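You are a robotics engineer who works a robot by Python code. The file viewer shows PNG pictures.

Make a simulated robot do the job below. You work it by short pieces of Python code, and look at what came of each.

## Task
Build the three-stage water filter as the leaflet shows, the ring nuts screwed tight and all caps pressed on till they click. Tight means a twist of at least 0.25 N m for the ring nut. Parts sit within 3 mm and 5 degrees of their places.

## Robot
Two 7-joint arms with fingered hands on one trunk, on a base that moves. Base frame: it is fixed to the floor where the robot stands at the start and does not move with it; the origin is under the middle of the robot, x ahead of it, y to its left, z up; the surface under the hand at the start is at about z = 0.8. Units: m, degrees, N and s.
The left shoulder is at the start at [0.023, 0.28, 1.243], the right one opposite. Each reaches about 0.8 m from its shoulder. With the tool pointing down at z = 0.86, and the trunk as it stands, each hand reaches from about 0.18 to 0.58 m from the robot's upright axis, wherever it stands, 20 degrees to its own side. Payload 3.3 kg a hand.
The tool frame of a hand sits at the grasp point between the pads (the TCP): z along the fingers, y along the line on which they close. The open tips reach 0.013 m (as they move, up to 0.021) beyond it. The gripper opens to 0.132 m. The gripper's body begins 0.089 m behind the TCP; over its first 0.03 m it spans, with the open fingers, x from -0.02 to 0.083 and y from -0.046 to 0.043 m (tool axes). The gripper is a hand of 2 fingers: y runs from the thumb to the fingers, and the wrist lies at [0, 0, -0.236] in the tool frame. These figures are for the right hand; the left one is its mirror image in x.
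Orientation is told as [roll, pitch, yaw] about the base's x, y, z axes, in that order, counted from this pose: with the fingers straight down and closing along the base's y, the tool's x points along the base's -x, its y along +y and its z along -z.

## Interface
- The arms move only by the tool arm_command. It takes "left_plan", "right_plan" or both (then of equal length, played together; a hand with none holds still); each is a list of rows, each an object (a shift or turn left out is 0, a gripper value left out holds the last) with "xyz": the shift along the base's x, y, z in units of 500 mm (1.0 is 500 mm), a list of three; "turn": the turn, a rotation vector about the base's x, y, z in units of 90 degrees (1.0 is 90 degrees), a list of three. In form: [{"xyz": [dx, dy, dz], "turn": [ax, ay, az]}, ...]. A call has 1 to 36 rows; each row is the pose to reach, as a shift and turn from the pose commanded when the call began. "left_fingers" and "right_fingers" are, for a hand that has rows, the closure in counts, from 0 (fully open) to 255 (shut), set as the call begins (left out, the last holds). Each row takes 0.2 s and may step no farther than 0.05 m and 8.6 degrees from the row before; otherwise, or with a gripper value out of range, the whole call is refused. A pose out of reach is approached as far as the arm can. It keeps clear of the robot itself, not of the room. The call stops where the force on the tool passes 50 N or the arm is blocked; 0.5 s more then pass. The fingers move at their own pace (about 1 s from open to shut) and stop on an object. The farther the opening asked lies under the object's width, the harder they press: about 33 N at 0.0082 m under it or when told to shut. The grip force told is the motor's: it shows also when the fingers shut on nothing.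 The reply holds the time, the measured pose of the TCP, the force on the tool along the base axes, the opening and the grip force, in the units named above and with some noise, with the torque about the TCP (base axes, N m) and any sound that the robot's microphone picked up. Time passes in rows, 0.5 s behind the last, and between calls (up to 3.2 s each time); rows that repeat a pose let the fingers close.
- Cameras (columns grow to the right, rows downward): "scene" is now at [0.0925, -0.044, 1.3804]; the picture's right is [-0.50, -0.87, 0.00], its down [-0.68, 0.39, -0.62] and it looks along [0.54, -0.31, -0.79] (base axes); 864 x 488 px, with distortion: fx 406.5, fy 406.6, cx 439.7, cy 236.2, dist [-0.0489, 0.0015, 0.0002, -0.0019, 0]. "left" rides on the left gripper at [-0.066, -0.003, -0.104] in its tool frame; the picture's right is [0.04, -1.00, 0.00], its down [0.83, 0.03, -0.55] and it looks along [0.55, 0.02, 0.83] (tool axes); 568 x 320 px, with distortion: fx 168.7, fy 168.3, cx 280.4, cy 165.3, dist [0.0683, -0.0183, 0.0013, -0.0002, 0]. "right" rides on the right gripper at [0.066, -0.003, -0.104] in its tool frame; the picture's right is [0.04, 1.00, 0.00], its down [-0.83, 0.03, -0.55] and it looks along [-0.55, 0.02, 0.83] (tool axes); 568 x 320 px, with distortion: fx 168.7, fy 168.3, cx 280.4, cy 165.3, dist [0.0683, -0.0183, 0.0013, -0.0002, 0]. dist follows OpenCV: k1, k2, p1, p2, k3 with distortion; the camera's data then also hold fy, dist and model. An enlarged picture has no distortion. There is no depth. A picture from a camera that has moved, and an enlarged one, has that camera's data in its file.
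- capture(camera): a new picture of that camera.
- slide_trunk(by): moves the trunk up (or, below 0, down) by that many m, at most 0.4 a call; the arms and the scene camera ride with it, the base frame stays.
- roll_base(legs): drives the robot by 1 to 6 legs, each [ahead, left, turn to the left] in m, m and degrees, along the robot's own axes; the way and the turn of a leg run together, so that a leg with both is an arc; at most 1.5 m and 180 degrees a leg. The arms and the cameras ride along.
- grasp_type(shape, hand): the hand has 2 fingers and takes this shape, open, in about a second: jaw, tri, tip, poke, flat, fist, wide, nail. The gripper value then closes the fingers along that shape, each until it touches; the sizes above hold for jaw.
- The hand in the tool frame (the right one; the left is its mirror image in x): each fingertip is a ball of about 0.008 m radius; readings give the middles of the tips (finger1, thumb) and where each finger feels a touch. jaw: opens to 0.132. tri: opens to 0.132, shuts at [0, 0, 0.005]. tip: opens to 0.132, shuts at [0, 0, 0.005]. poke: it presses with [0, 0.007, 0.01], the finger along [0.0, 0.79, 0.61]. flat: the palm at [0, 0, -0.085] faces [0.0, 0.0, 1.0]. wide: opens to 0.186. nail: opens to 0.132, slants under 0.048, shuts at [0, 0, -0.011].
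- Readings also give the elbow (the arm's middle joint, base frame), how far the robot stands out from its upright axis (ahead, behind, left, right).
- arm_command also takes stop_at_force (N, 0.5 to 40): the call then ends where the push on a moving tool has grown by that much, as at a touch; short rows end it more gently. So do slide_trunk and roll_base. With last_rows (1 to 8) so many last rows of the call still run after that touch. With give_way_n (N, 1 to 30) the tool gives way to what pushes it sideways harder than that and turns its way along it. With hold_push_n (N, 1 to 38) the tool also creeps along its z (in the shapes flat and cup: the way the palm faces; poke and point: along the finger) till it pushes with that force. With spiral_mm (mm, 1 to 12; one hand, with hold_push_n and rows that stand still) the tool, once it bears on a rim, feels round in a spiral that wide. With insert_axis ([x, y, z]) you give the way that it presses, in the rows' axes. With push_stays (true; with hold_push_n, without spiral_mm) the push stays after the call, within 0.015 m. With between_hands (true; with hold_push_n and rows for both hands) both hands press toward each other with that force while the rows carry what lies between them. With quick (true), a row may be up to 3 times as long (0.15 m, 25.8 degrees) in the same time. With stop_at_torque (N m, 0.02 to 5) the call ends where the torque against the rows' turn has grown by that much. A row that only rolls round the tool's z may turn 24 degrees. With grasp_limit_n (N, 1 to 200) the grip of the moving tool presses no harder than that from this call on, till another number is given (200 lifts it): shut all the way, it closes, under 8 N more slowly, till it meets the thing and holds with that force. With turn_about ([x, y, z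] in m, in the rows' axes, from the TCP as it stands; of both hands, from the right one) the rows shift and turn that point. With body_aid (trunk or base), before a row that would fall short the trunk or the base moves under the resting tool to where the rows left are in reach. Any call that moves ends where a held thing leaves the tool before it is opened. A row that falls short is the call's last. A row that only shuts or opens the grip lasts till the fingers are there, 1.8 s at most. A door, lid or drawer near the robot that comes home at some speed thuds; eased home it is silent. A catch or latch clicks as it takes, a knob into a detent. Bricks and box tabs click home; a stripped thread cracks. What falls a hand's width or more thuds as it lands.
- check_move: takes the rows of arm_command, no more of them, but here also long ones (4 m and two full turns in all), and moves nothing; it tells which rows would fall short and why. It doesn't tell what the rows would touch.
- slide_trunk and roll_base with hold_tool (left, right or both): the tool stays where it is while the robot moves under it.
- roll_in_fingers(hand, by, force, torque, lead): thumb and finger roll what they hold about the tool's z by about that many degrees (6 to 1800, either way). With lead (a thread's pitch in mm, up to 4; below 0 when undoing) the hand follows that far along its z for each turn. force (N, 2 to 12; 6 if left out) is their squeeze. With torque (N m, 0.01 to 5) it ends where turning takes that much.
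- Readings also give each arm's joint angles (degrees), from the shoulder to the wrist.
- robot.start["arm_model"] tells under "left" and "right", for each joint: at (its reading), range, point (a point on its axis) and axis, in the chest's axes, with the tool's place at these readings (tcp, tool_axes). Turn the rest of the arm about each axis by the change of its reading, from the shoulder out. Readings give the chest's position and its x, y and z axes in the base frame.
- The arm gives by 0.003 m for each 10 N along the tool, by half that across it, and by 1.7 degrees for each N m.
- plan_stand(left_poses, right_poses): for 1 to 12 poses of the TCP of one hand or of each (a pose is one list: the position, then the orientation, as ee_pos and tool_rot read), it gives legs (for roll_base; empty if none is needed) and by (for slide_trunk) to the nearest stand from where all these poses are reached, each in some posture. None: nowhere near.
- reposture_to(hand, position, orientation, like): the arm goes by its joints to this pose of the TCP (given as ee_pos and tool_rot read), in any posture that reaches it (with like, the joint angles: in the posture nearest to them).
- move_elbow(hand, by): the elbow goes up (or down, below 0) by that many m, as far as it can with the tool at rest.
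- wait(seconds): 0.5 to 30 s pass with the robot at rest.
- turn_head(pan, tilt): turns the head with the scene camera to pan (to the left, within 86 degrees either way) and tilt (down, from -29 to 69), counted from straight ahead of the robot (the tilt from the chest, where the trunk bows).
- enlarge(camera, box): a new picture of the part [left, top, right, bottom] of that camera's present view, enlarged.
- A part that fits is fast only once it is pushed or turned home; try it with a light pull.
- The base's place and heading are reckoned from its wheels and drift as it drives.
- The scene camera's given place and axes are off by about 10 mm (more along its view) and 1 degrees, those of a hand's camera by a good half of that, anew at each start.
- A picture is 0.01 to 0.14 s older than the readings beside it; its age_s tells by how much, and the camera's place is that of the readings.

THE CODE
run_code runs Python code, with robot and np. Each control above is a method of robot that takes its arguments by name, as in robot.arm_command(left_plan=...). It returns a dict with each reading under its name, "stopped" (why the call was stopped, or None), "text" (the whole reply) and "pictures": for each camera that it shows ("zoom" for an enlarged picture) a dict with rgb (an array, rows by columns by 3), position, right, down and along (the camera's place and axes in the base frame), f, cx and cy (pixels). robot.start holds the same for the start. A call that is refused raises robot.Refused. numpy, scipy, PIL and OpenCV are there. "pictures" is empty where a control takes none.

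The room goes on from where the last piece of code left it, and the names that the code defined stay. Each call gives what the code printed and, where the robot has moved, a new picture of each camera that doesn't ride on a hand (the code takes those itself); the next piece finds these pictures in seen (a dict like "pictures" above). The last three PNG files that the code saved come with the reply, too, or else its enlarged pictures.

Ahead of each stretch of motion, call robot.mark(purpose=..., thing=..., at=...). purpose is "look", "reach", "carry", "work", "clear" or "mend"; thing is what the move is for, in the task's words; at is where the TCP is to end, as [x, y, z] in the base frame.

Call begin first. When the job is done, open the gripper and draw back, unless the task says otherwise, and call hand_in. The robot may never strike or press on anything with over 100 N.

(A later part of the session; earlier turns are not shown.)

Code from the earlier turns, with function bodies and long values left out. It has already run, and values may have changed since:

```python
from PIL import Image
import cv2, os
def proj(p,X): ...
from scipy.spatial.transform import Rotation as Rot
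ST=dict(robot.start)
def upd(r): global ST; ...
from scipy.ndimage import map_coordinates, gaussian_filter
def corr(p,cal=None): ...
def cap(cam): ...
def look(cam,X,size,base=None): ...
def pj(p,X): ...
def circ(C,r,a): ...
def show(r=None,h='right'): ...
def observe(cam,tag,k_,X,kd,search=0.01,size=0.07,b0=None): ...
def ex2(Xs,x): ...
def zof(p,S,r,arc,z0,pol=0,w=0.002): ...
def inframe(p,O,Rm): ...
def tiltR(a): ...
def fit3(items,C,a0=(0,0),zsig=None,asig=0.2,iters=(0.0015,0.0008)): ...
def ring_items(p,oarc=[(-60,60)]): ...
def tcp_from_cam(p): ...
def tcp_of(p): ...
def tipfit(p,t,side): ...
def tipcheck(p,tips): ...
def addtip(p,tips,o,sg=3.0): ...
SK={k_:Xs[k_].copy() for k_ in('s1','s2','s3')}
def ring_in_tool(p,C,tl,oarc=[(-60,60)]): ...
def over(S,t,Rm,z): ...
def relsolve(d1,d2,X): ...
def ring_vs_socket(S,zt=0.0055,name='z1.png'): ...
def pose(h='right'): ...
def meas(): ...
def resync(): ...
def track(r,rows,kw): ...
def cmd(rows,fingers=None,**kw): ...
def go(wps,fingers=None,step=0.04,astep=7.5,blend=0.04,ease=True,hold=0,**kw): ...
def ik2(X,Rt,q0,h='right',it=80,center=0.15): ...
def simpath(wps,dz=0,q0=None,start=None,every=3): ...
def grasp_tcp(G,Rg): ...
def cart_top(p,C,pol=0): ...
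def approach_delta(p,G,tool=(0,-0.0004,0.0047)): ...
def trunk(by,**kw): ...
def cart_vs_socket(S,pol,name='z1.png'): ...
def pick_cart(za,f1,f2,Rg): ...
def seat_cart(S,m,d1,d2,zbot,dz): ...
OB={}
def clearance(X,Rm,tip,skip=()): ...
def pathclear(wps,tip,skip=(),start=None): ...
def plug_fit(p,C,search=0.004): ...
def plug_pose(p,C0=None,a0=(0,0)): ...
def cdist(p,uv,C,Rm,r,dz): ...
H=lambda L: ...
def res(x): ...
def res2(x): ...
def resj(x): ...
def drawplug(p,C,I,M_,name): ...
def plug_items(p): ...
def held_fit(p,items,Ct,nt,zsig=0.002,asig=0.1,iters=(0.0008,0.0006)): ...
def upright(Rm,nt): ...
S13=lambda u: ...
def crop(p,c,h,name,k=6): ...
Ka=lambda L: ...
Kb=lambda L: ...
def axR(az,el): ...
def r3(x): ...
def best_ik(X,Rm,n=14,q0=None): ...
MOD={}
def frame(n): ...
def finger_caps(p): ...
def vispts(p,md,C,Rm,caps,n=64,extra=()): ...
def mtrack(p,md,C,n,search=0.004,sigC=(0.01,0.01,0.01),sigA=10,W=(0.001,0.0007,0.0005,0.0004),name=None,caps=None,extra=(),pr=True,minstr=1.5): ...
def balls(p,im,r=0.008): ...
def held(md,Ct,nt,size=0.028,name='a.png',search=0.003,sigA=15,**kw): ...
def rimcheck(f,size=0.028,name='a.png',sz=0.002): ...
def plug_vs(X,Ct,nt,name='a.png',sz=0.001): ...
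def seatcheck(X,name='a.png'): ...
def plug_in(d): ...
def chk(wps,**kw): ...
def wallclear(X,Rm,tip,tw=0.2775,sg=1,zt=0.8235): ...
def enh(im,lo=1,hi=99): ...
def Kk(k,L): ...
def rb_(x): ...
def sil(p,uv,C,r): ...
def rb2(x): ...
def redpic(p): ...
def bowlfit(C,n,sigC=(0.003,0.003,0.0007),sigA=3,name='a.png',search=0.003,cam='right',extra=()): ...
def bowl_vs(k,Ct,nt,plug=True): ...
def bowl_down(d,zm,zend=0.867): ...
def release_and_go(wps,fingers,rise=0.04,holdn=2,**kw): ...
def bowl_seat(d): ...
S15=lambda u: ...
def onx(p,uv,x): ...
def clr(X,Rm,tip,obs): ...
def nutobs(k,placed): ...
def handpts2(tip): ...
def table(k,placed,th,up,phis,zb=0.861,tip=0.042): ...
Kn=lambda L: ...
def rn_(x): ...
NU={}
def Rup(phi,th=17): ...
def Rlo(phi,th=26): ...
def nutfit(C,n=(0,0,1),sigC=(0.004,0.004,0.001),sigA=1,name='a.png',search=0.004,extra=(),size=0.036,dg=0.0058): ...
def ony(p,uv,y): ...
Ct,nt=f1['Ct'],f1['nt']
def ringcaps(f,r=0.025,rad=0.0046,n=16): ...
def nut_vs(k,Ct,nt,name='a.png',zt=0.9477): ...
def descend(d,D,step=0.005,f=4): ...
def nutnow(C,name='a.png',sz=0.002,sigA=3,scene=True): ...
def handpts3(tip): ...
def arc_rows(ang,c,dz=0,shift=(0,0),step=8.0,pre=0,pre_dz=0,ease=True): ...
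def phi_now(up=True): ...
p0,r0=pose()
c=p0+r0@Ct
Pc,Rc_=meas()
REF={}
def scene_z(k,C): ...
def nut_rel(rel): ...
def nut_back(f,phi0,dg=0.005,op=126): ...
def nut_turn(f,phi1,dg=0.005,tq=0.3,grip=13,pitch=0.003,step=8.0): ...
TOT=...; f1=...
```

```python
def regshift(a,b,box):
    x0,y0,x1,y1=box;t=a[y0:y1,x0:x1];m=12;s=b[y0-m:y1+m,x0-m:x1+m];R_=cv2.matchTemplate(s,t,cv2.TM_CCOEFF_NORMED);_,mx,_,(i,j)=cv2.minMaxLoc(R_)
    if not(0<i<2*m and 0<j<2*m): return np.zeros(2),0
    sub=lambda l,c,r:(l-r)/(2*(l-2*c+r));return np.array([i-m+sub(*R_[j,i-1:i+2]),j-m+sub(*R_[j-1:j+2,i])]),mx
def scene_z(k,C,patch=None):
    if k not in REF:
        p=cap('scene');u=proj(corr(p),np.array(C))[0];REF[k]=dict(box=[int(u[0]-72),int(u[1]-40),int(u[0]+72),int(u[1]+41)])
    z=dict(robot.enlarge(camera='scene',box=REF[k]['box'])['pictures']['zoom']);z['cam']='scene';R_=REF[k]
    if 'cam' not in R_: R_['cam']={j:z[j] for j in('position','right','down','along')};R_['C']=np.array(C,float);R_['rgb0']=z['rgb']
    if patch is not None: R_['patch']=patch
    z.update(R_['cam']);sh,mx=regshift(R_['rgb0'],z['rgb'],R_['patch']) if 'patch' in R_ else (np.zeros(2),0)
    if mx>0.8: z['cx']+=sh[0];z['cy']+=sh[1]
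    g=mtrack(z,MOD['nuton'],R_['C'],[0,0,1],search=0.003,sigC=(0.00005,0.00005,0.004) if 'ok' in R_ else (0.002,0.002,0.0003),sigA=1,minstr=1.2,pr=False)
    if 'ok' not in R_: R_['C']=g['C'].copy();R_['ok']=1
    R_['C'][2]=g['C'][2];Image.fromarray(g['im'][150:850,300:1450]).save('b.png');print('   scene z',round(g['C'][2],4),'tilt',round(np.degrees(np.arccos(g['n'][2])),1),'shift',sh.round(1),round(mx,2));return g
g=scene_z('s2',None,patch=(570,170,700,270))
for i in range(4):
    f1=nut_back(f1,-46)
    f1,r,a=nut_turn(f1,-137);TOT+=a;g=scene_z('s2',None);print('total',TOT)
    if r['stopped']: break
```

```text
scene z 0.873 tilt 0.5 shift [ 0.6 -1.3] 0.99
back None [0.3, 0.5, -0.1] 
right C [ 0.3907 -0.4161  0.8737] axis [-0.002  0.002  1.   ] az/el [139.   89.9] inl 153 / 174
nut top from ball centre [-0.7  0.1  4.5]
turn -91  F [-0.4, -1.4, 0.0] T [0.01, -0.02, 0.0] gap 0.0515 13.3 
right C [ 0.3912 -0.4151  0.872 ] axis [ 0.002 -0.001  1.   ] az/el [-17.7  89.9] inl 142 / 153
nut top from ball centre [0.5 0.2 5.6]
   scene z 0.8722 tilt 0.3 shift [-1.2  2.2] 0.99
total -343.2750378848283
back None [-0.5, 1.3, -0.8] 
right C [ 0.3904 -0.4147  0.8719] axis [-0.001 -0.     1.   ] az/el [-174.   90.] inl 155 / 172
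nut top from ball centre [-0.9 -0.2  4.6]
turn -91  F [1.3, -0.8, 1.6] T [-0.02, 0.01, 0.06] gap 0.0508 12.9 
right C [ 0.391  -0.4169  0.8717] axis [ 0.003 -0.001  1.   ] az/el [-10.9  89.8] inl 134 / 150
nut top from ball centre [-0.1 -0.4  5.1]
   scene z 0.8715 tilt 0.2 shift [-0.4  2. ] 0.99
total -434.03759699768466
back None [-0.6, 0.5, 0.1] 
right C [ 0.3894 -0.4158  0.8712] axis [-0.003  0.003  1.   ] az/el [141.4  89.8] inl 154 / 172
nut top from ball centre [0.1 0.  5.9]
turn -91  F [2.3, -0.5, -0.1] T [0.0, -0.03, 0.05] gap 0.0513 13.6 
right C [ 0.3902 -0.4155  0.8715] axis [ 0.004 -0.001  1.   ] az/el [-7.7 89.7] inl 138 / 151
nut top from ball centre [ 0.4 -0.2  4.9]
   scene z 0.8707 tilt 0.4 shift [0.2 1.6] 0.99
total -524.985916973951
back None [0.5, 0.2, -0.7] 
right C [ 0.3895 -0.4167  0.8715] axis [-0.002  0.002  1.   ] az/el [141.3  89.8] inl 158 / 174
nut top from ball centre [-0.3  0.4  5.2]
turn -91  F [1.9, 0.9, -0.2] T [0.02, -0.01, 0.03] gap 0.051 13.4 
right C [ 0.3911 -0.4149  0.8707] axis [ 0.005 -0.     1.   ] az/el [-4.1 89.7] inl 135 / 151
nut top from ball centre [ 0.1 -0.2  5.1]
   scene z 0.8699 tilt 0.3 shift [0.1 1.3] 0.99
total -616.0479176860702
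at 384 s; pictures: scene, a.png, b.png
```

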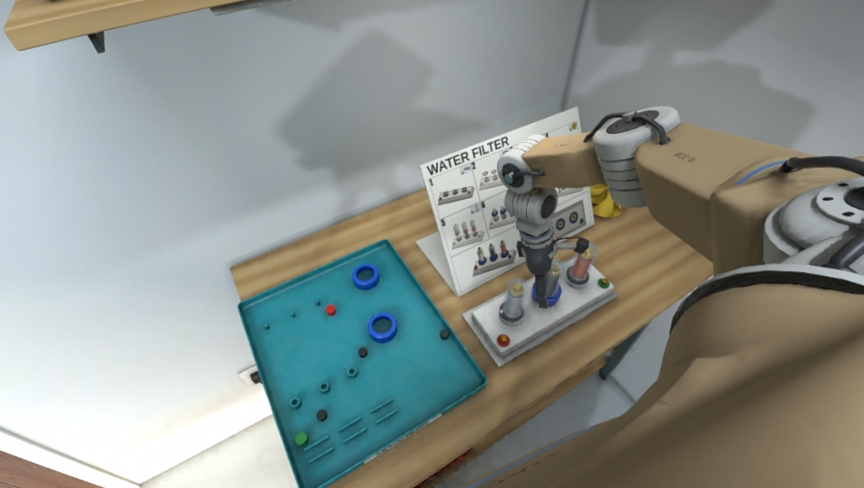

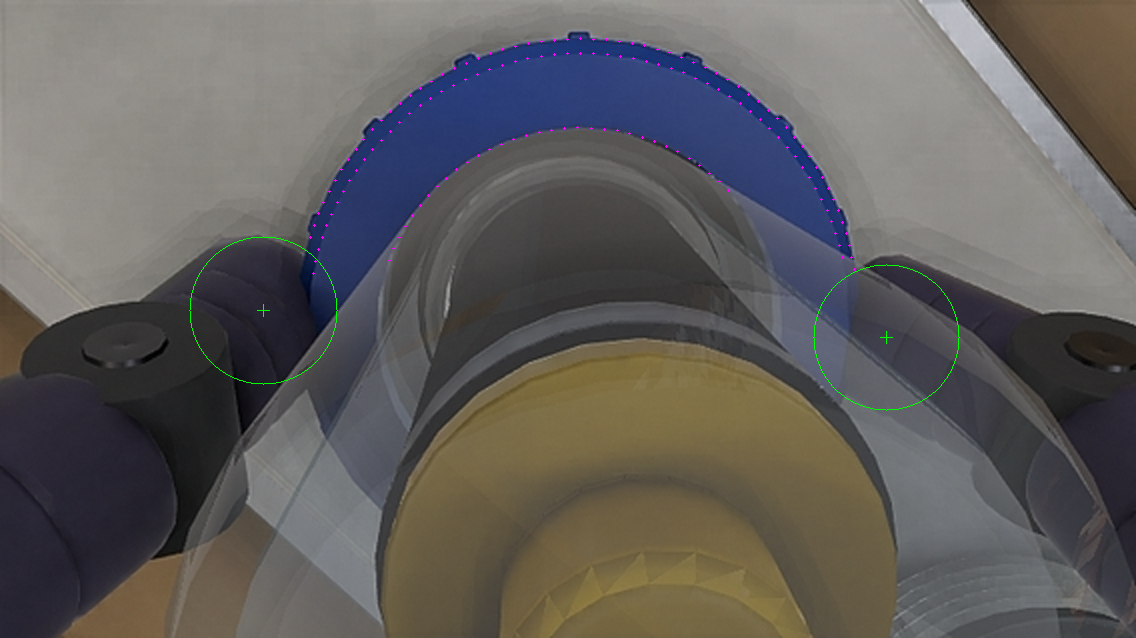

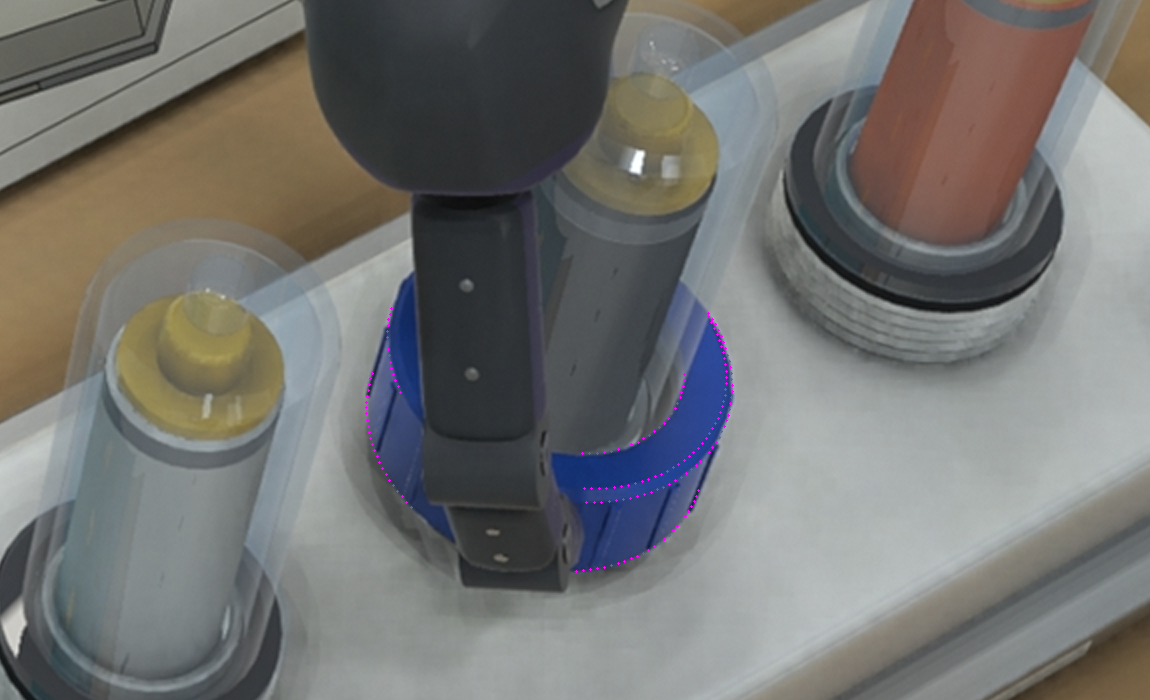

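```python
for i in range(4):
    f1=nut_back(f1,-48,dg=0.0042)
    f1,r,a=nut_turn(f1,-137,dg=0.0042);TOT+=a;g=scene_z('s2',None);print('total',TOT)
    if r['stopped'] or abs(r['right_wrist_torque'][2])>0.15 or np.linalg.norm(r['right_wrist_force'])>6: break
```

```text
back None [0.1, 0.4, -0.3] 
right C [ 0.3904 -0.4156  0.8699] axis [-0.002  0.001  1.   ] az/el [147.1  89.9] inl 151 / 166
nut top from ball centre [0.6 0.3 4.1]
turn -89  F [1.3, -2.2, 2.7] T [-0.07, -0.05, 0.08] gap 0.0516 13.2 
right C [ 0.391  -0.4157  0.8694] axis [0.006 0.    1.   ] az/el [ 3.3 89.7] inl 130 / 151
nut top from ball centre [ 0.3 -0.4  4.5]
   scene z 0.8692 tilt 0.4 shift [0.4 1.2] 0.99
total -705.1908186204289
back None [-0.1, -0.6, -0.4] 
right C [ 0.3907 -0.4159  0.8694] axis [-0.003  0.002  1.   ] az/el [145.3  89.8] inl 147 / 170
nut top from ball centre [ 0.1 -0.2  4.8]
turn -89  F [0.4, 0.0, 2.0] T [-0.03, 0.0, 0.05] gap 0.0515 12.5 
right C [ 0.3914 -0.4162  0.8685] axis [ 0.005 -0.     1.   ] az/el [-0.2 89.7] inl 134 / 150
nut top from ball centre [-0.2  0.2  4.4]
   scene z 0.8685 tilt 0.3 shift [-0.6  1. ] 0.99
total -794.0975136462487
back None [0.7, -1.0, 1.2] 
right C [ 0.3907 -0.4166  0.8692] axis [-0.001  0.001  1.   ] az/el [129.7  89.9] inl 150 / 171
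nut top from ball centre [0.4 0.2 3.7]
turn -89  F [-0.4, -2.8, 3.0] T [-0.02, 0.01, 0.05] gap 0.0515 13.1 
right C [ 0.3907 -0.4165  0.868 ] axis [0.005 0.    1.   ] az/el [ 1.6 89.7] inl 136 / 150
nut top from ball centre [0.2 0.2 4.4]
   scene z 0.8677 tilt 0.6 shift [-0.1 -1.3] 0.99
total -882.9585546110793
back None [0.0, -1.0, -0.2] 
right C [ 0.3892 -0.4146  0.8678] axis [-0.003  0.002  1.   ] az/el [140.2  89.8] inl 156 / 173
nut top from ball centre [-0.3  0.7  4.6]
turn -89  F [-1.3, -1.3, 0.5] T [0.0, 0.01, 0.06] gap 0.0516 12.9 
right C [ 0.3899 -0.4158  0.8674] axis [ 0.003 -0.     1.   ] az/el [-2.5 89.8] inl 137 / 148
nut top from ball centre [-0.5 -0.2  4.4]
   scene z 0.8669 tilt 0.5 shift [-0.5 -0.8] 0.99
total -971.9098949751773
at 416 s; pictures: scene, a.png, b.png
```

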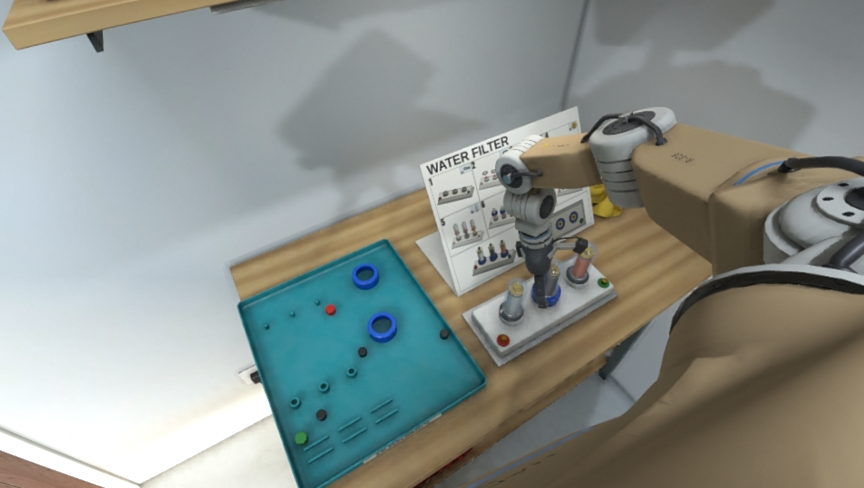

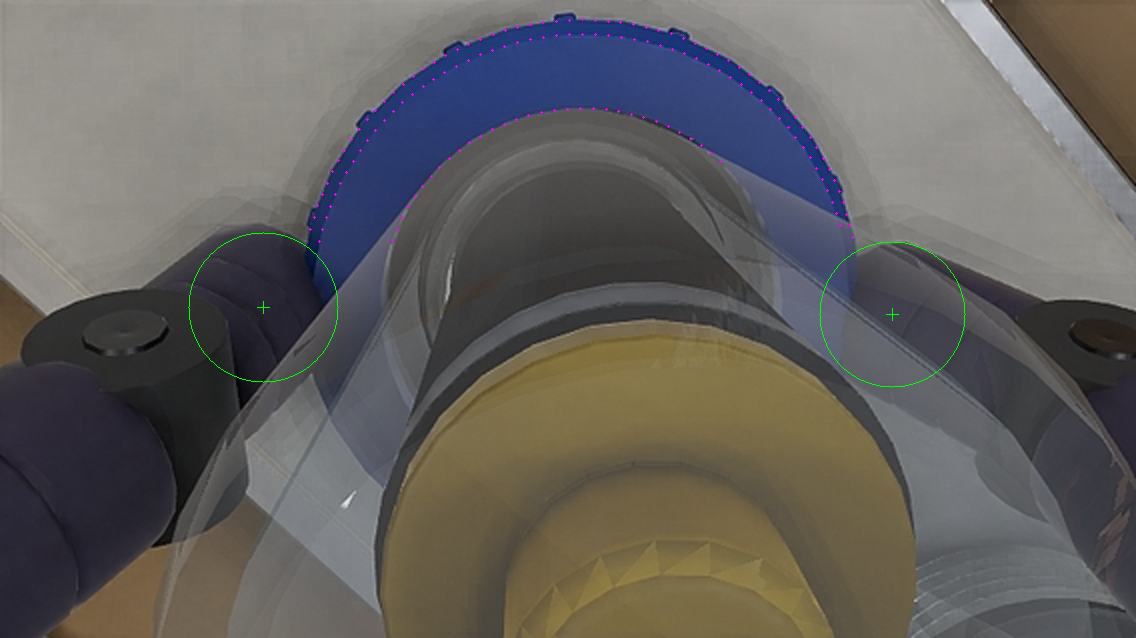

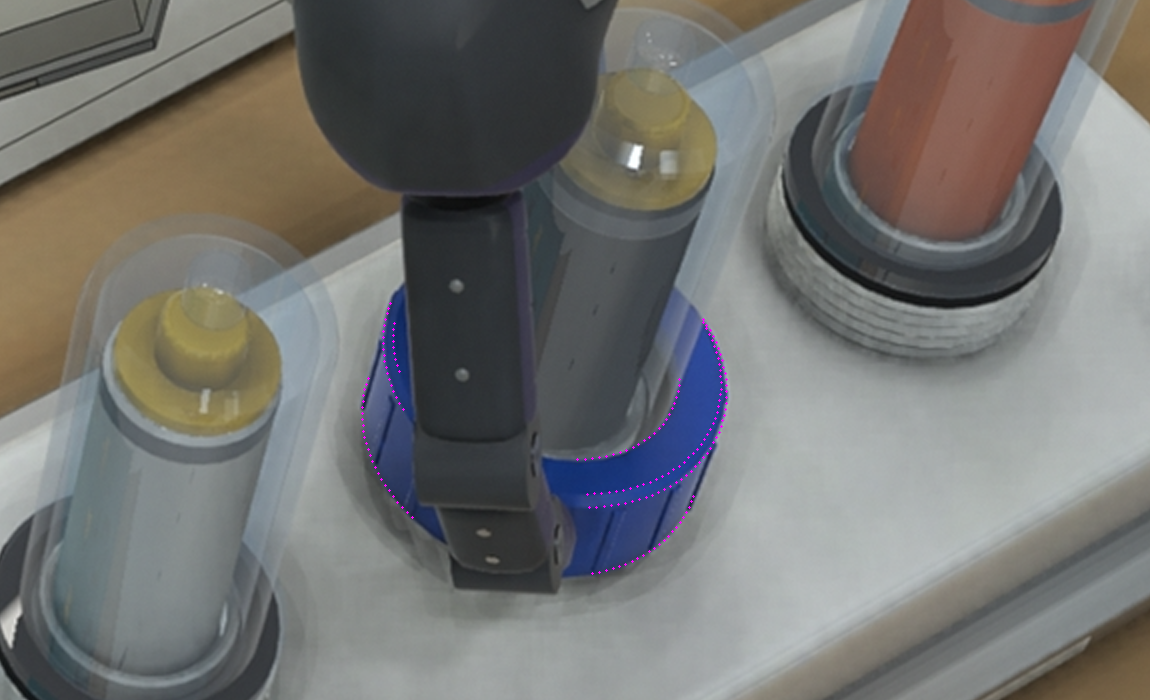

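```python
for i in range(3):
    f1=nut_back(f1,-50,dg=0.004)
    if np.linalg.norm(ST['right_wrist_force'])>4: print('touching');break
    f1,r,a=nut_turn(f1,-136,dg=0.004,step=5.5);TOT+=a;g=scene_z('s2',None);print('total',TOT)
    if r['stopped'] or abs(r['right_wrist_torque'][2])>0.15 or np.linalg.norm(r['right_wrist_force'])>6: break
print(r['text'][-500:])
```

```text
back None [-0.8, -0.6, 0.0] 
right C [ 0.3913 -0.4154  0.8682] axis [-0.003  0.003  1.   ] az/el [130.9  89.8] inl 154 / 171
nut top from ball centre [-0.1 -0.1  3.9]
turn -86  F [2.4, -2.8, 1.9] T [-0.07, -0.02, 0.03] gap 0.0508 13.4 
right C [ 0.3909 -0.4161  0.866 ] axis [0.005 0.001 1.   ] az/el [ 5.7 89.7] inl 133 / 151
nut top from ball centre [ 0.1 -0.3  4.2]
   scene z 0.8662 tilt 0.5 shift [ 1.3 -1.2] 0.99
total -1057.8975135355138
back None [0.0, 0.9, 0.3] 
right C [ 0.3913 -0.4163  0.8673] axis [-0.004  0.004  1.   ] az/el [130.9  89.7] inl 150 / 174
nut top from ball centre [-0.3 -0.   4.5]
turn -46 stopped in row 14 (right hand): the torque grew by the amount asked; the commanded pose is F [0.9, 0.0, 0.6] T [-0.01, 0.03, 0.17] gap 0.0508 13.0 
right C [ 0.3912 -0.4165  0.8671] axis [0.003 0.004 1.   ] az/el [58.6 89.7] inl 133 / 152
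nut top from ball centre [-0.2 -0.2  4.2]
   scene z 0.8656 tilt 0.5 shift [-1.4  1.1] 0.99
total -1103.4303282263277
0.37, 1.3007]
right joints allow a turn about the tool's z of: [360.0, -130.0]
trunk travel left (down, up): [-0.683, 0.078]
robot x, y, heading: [0.1824, 0.1483, -11.1]
stands out: [0.395, 0.309, 0.589, 0.561]
chest position: [0.1835, 0.1445, 1.4013]
chest axes: [[0.9817, -0.1902, -0.0037], [0.1903, 0.9817, 0.0006], [0.0036, -0.0013, 1.0]]
head pan, tilt: [-37.9, 47.9]
stops so far: 1
stopped in row 14 (right hand): the torque grew by the amount asked; the commanded pose is now the measured one
at 433 s; pictures: scene, a.png, b.png
```

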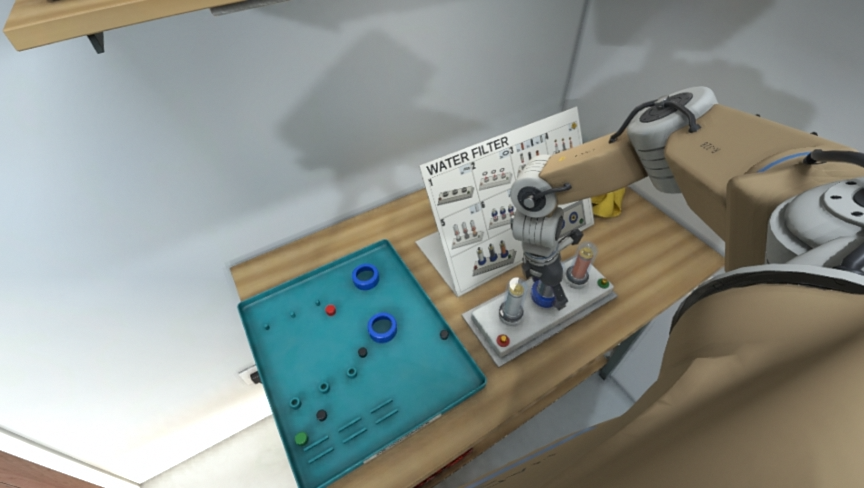

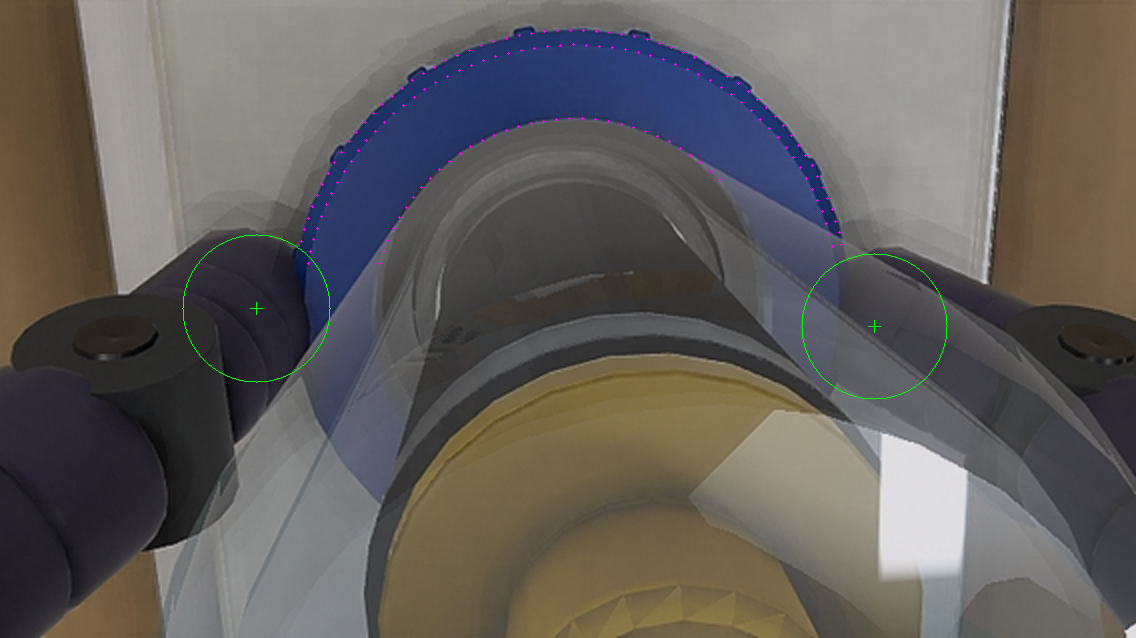

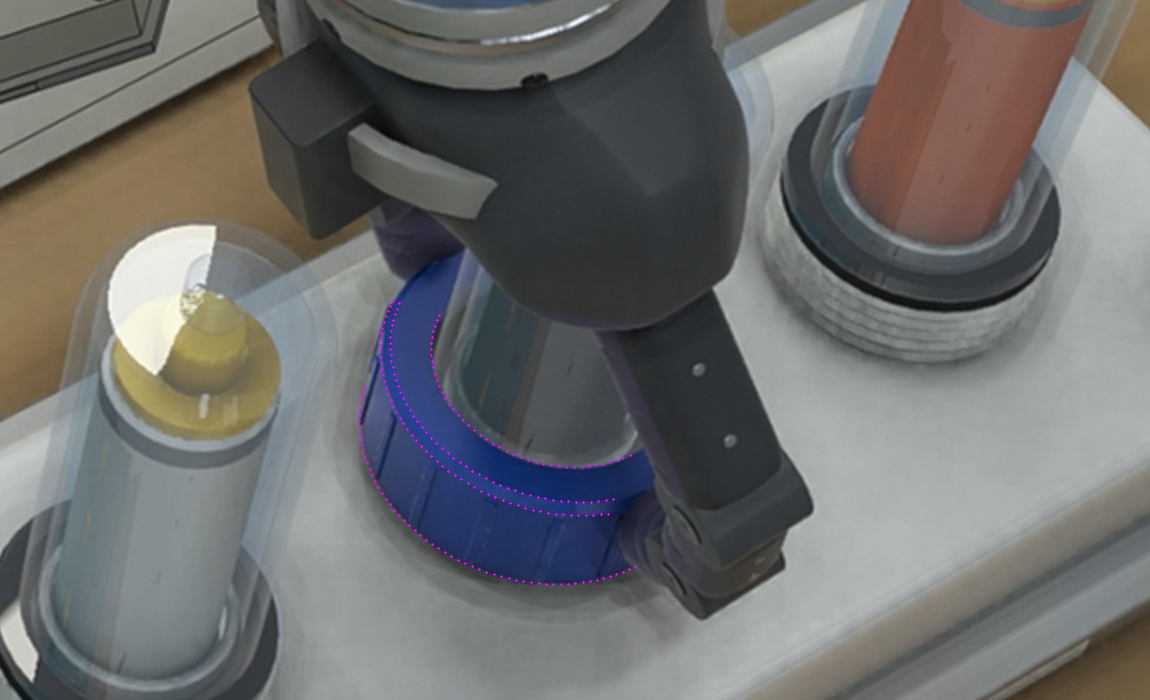

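```python
def ribs(f):
    za=f['p'];pc=corr(za);Pc,Rc_=tcp_of(za);a0=np.arctan2(Rc_[1,0],Rc_[0,0]);a=np.radians(np.arange(-45,45,0.2));img=gaussian_filter(za['rgb'].astype(float),(0.7,0.7,0))
    u=pj(pc,circ(f['C']-[0,0,0.003],0.0299,a0+a));v=map_coordinates(img[...,2]-img[...,0],[u[:,1],u[:,0]],order=1);v=v-v.mean()
    return round(np.degrees(np.angle((v*np.exp(1j*15*a)).sum()))/15,2)
def snug(f,ang,tq=0.3,dg=0.004):
    p0,r0=pose();rows=arc_rows(ang,p0+r0@[0,0,0.005],step=1.5,ease=False);ph0=phi_now()
    r=upd(robot.arm_command(right_plan=rows,stop_at_torque=tq));track(r,rows,{})
    print('snug',round(phi_now()-ph0,1),(r['stopped'] or '')[:70],'F',r['right_wrist_force'],'T',r['right_wrist_torque'],'gap',r['right_finger_gap'],r['right_finger_force'],r.get('heard',''))
    f=nut_rel(np.array([0,0,dg]));print('ribs',ribs(f));return f,r
print('ribs',ribs(f1))
f1,r=snug(f1,-5)
```

```text
ribs 11.6
snug -5.0  F [1.4, 2.1, 0.1] T [0.05, -0.01, 0.24] gap 0.0511 12.6 
right C [ 0.3891 -0.4163  0.8669] axis [0.003 0.004 1.   ] az/el [51.3 89.7] inl 127 / 148
nut top from ball centre [-1.3 -1.6  4.6]
ribs -7.42
at 435 s; pictures: scene, a.png
```

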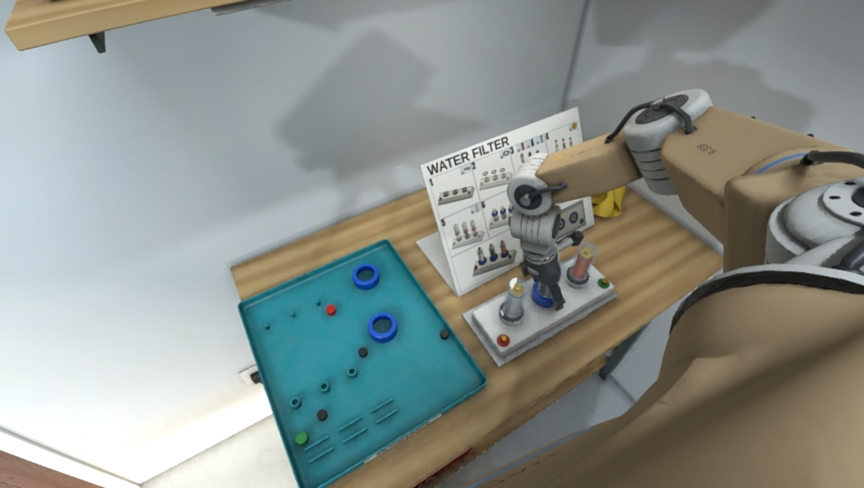

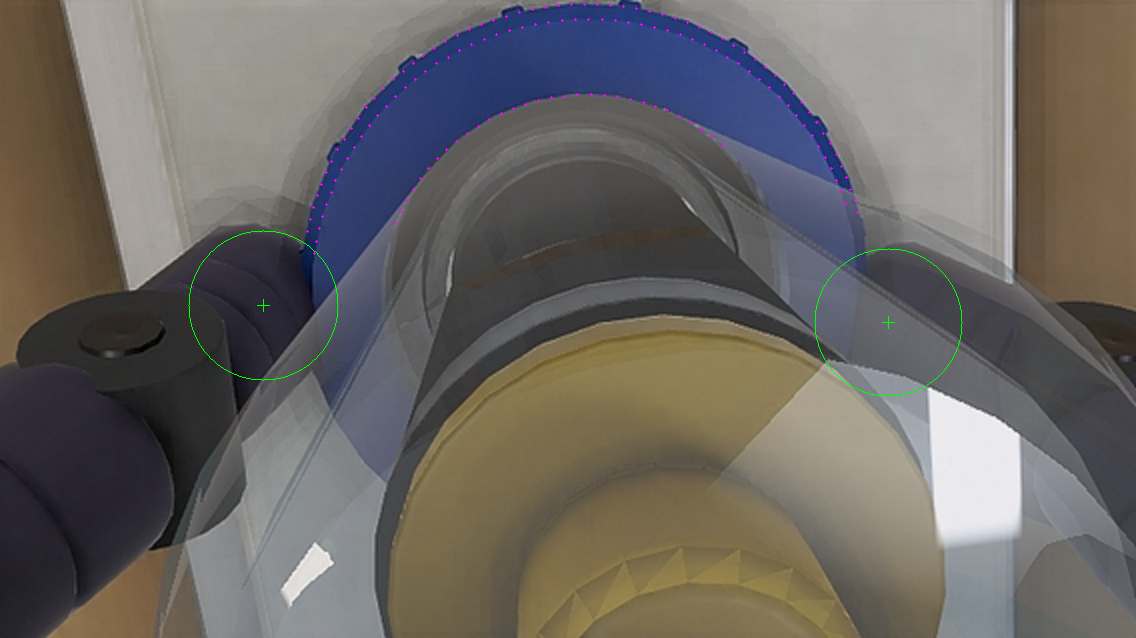

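```python
def snug2(f,ang,grip,tq,dg=0.004,pre=3):
    p0,r0=pose();sh=np.r_[f['rel'][:2]*0.6,0];rows=arc_rows(ang,p0+r0@[0,0,0.005],step=1.5,ease=False);ph0=phi_now();rb0=ribs(f)
    rows=[{'xyz':(sh/0.5).tolist()}]*pre+[{'xyz':(np.array(w['xyz'])+sh/0.5).tolist(),'turn':w['turn']} for w in rows]
    r=upd(robot.arm_command(right_plan=rows,right_fingers=255,grasp_limit_n=grip,stop_at_torque=tq));track(r,rows,{})
    print('snug',round(phi_now()-ph0,1),(r['stopped'] or '')[:70],'F',r['right_wrist_force'],'T',r['right_wrist_torque'],'gap',r['right_finger_gap'],r['right_finger_force'],r.get('heard',''))
    f=nut_rel(np.array([0,0,dg]));print('slip',round((ribs(f)-rb0+12)%24-12,1));return f,r
f1,r=snug2(f1,-6,23,0.25)
g=scene_z('s2',None)
```

```text
snug -4.3 stopped in row 7 (right hand): the torque grew by the amount asked; th F [1.5, 1.3, 0.2] T [0.03, 0.03, 0.32] gap 0.0504 22.6 
right C [ 0.3905 -0.4149  0.8661] axis [0.003 0.004 1.   ] az/el [51.7 89.7] inl 127 / 150
nut top from ball centre [-2.1 -2.   4.9]
slip 1.5
   scene z 0.8657 tilt 0.5 shift [-0.6  1.2] 0.99
at 437 s; pictures: scene, a.png, b.png
```

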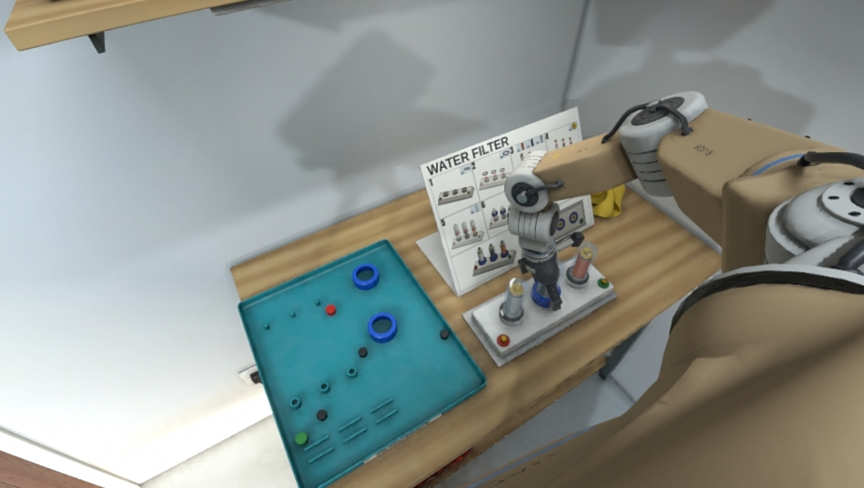

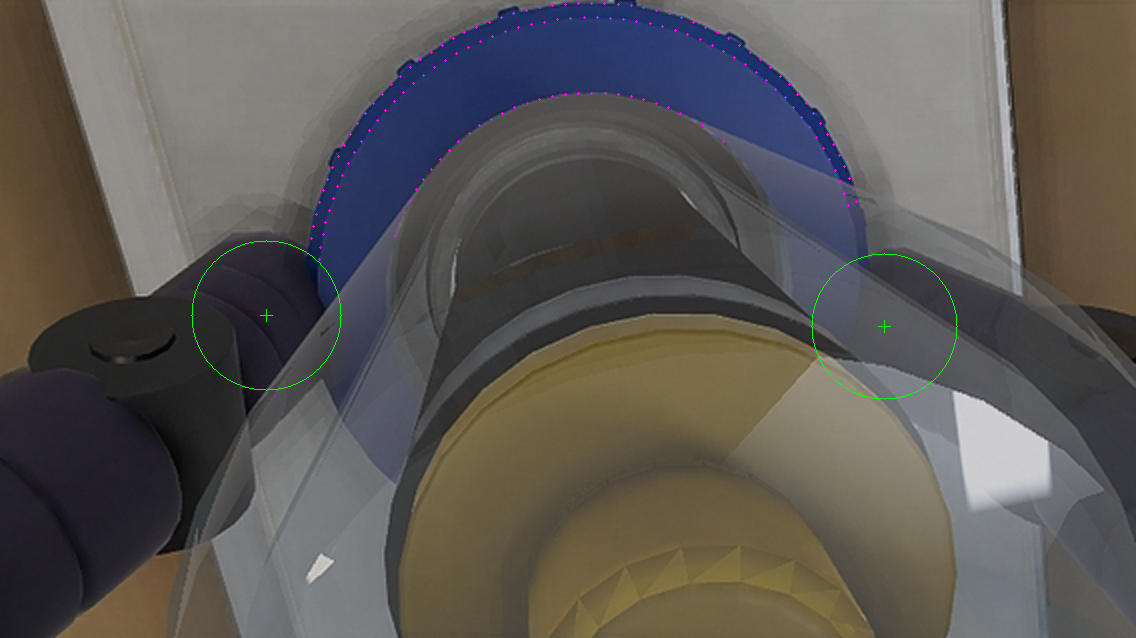

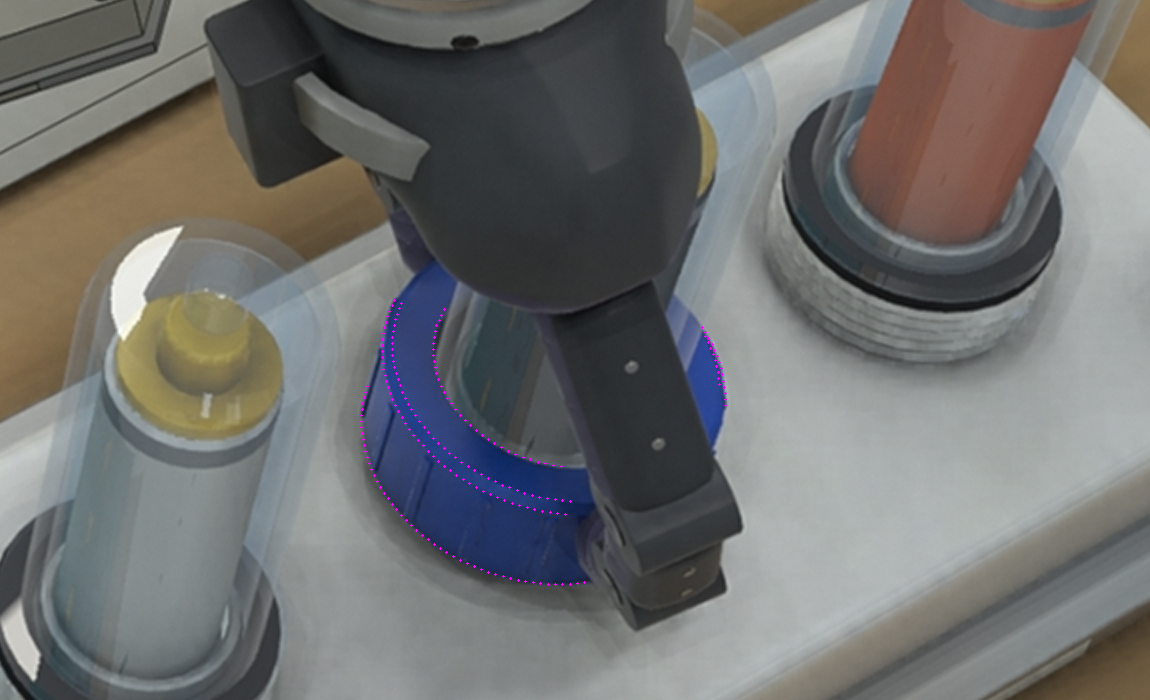

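```python
OB.pop('nnear')
p0,r0=pose();robot.mark(purpose='clear',thing='middle ring nut',at=(p0+[0,0,0.115]).tolist())
sh=np.r_[f1['rel'][:2]*0.6,0]
rows=[{'xyz':[0,0,0]}]+[{'xyz':((sh+[0,0,z_])/0.5).tolist()} for z_ in(0.004,0.018,0.04,0.066,0.092,0.115)]
cmd(rows,fingers=120,grasp_limit_n=200)
f=nutnow(np.r_[SK['s2'][:2],0.866],scene=True)
table('s1',('s2',),21,True,range(-10,-171,-10),zb=0.861,tip=0.041)
table('s3',('s2',),17,True,range(-35,-146,-10),zb=0.861,tip=0.041)
G=NU['nmid']+[-0.0008,0,-0.005];Rg=Rup(-25,21);Xg=grasp_tcp(G,Rg);p0,r0=pose()
wps=[(p0+[0.04,0.04,0.008],None),(Xg+[-0.02,-0.025,0.085],Rg),(Xg+[0,0,0.025],Rg),(Xg,Rg)]
q=simpath(wps);print(chk(wps),pathclear(wps,0.045,skip=('nmid',)))
w2=[(Xg+[0,0,0.17],None),(grasp_tcp(np.r_[SK['s1'][:2],0.99],Rg),None),(grasp_tcp(np.r_[SK['s1'][:2],0.865],Rg),None)]+[(grasp_tcp(np.r_[SK['s1'][:2],0.861],Rup(ph_,21)),Rup(ph_,21)) for ph_ in(-60,-100,-130,-155)]
q=simpath(w2,q0=q,start=(Xg,Rg))
```

```text
t 439.3  | ee_pos=[0.3915, -0.4153, 0.9816] tool_rot=[0.1, 16.4, 57.9] wrist_force=[-0.7, 0.8, 0.1] wrist_torque=[0.0, -0.02, 0.01] finger_gap=0.0704 finger_force=0.0 fingertips=[[0.0009, 0.043, 0.0047], [0.0007, -0.0436, 0.0041]] joint angles=[81.2, 59.2, -108.2, 90.0, -77.3, -14.5, -36.1]
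right C [ 0.3912 -0.4159  0.865 ] axis [0.004 0.009 1.   ] az/el [66.5 89.4] inl 181 / 205
nut top from ball centre [  -1.3    0.4 -111.2]
scene C [ 0.3913 -0.416   0.8654] axis [ 0.004 -0.011  1.   ] az/el [-72.9  89.3] inl 310 / 339
s1 21 own (4, 112) -10:1s2f -20:6s2f -30:13s2f -40:21s2f -50:29s2f -60:36s2f -70:43s2f -80:41red -90:33red -100:26red -110:19red -120:14red -130:9red -140:8red -150:9red -160:10s2f -170:4s2f
s3 17 own (4, 112) -35:0s2b -45:4s2b -55:4s2b -65:8s2b -75:8s2b -85:7s2b -95:7s2b -105:7s2b -115:10s2b -125:6s2b -135:6s2b -145:3s2b
0 [ 0.406 -0.4    0.984] [  91   53 -125   90  -70   -8  -31] 0.0 m 14 shelf 0.173
3 [ 0.461 -0.337  0.975] [  90   39 -126   89  -68   -9  -32] 0.0 m 16 shelf 0.174
6 [ 0.503 -0.282  0.953] [  85   29 -123   87  -66  -17  -45] 0.0 m 18 shelf 0.184
9 [ 0.545 -0.228  0.932] [  79   22 -119   81  -64  -24  -65] 0.0 m 20 shelf 0.198
12 [ 0.586 -0.174  0.903] [  69   17 -107   70  -59  -32  -96] 0.0 m 25 shelf 0.227
15 [ 0.605 -0.15   0.827] [  46    7  -71   40  -37  -48 -147] 0.0 m 30 shelf 0.317
every row is in reach (-0.0019, 's1')
0 [ 0.605 -0.15   0.846] [  43   10  -62   49  -39  -56 -151] 0.0 m 33 shelf 0.317
3 [ 0.605 -0.15   0.964] [  29    5  -21   79  -48  -92 -172] 0.0 m 23 shelf 0.249
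6 [ 0.544 -0.209  0.996] [  21  -11   20   97  -84 -112 -172] 0.0004 m 0 shelf 0.24
7 [ 0.516 -0.237  0.996] [  19  -14   31  104  -84 -112 -172] 0.0014 m 0 shelf 0.249
8 [ 0.488 -0.264  0.995] [  19  -17   42  110  -84 -111 -172] 0.0014 m 0 shelf 0.261
9 [ 0.459 -0.291  0.995] [  20  -19   54  114  -84 -109 -172] 0.0009 m 0 shelf 0.275
11 [ 0.419 -0.33   0.972] [  20  -16   67  114  -84 -102 -172] 0.004 m 0 shelf 0.307
12 [ 0.417 -0.332  0.935] [   2    7   36  106  -84  -84 -172] 0.0142 m 0 shelf 0.334
15 [ 0.418 -0.332  0.869] [  -5   35  -10   97  -42  -67 -169] 0.0 m 42 shelf 0.387
18 [ 0.418 -0.331  0.866] [  -3   26   -7   94  -30  -80 -166] 0.0 m 35 shelf 0.378
21 [ 0.419 -0.331  0.866] [   2   21   -8   88  -18  -89 -158] 0.0 m 26 shelf 0.364
24 [ 0.42  -0.332  0.866] [   8   18   -8   81   -6  -95 -151] 0.0 m 20 shelf 0.35
27 [ 0.42  -0.332  0.866] [  14   15   -6   72    3  -99 -143] 0.0 m 16 shelf 0.34
30 [ 0.42  -0.333  0.866] [  20   13   -2   63   11 -101 -134] 0.0 m 14 shelf 0.333
32 [ 0.421 -0.333  0.866] [  22   13    0   59   15 -101 -131] 0.0 m 14 shelf 0.331
at 439 s; pictures: scene, a.png, b.png
```

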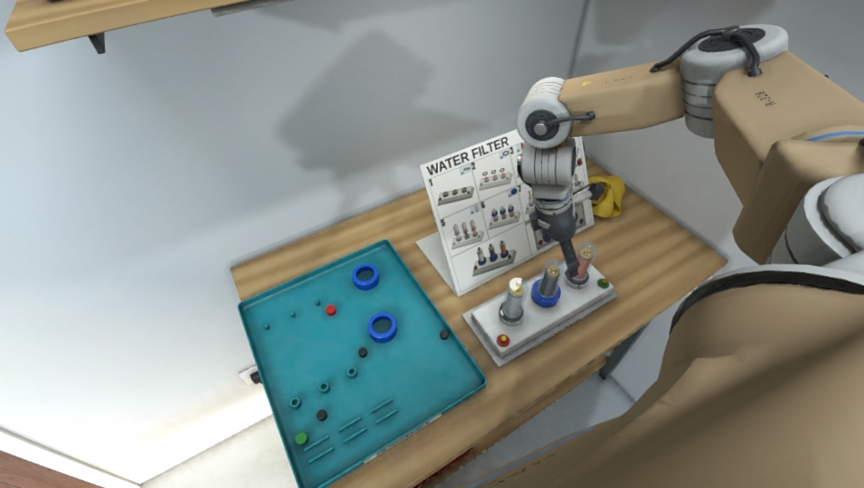

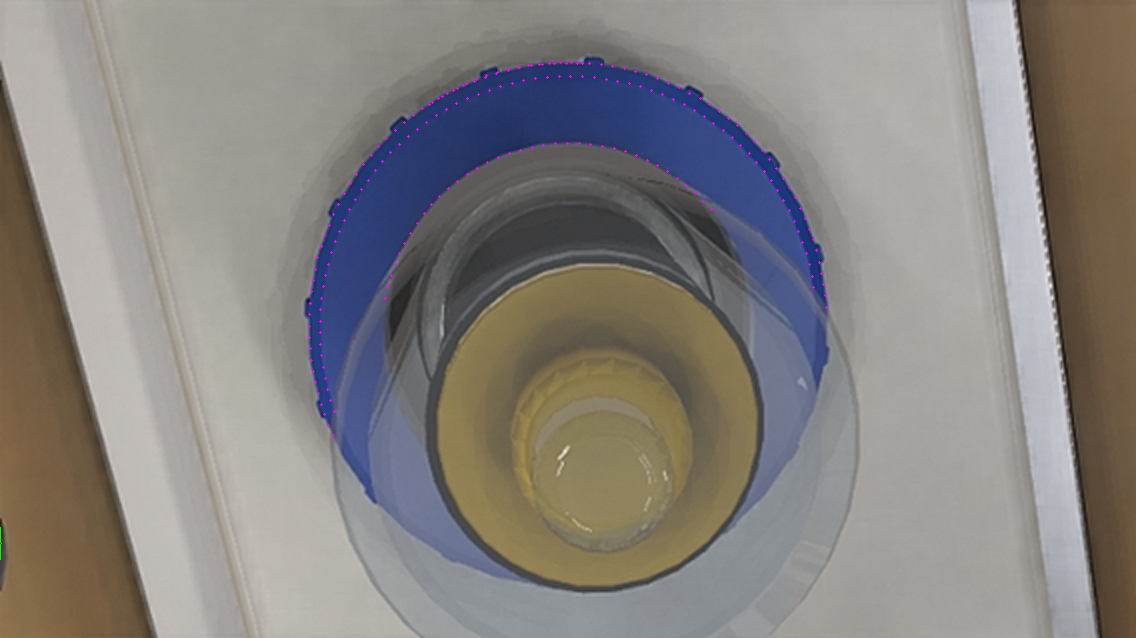

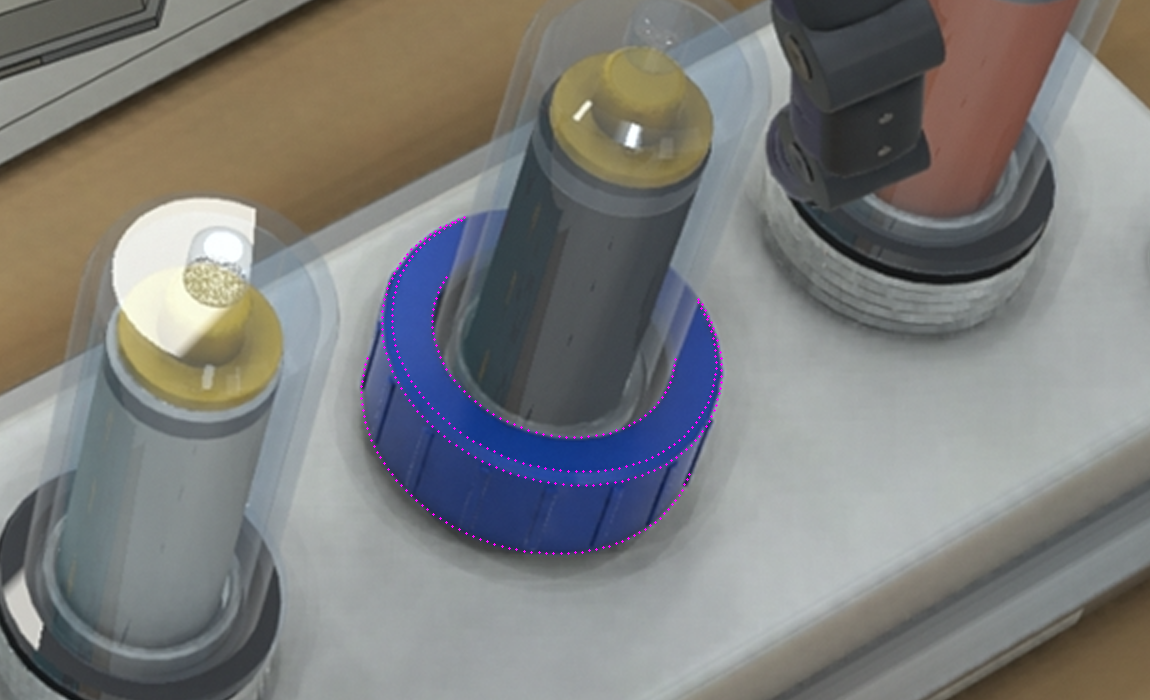

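```python
Rg=Rup(-28,21);Xg=grasp_tcp(G,Rg);p0,r0=pose()
wps=[(np.array([0.485,-0.30,0.995]),Rup(-78,18)),(Xg+[-0.02,-0.025,0.085],Rup(-36,21)),(Xg+[0,0,0.025],Rg),(Xg,Rg)]
print(chk(wps),pathclear(wps,0.045,skip=('nmid',)))
assert pathclear(wps,0.045,skip=('nmid',))[0]>0.008
robot.mark(purpose='reach',thing='second ring nut',at=Xg.tolist())
go(wps,fingers=112,blend=0.03)
f1=nutfit(NU['nmid'],size=0.075,dg=0.0055)
```

```text
every row is in reach (0.0178, 's1')
t 443.0  | ee_pos=[0.6025, -0.1503, 0.8259] tool_rot=[-0.1, 21.1, 133.9] wrist_force=[-0.7, -0.6, -0.4] wrist_torque=[-0.02, -0.05, -0.04] finger_gap=0.0741 finger_force=0.0 fingertips=[[-0.0007, 0.0451, 0.0055], [-0.0001, -0.0459, 0.0036]] joint angles=[61.7, -1.6, -123.8, 37.6, -45.7, -15.9, -95.1]
right C [ 0.6061 -0.1519  0.8284] axis [0.    0.001 1.   ] az/el [78.2 90. ] inl 455 / 485
in tool [ 1.9 -1.4 -0. ] [ 0.358 -0.002 -0.934] d [ 1.   1.  -0.1]
at 443 s; pictures: scene, a.png
```

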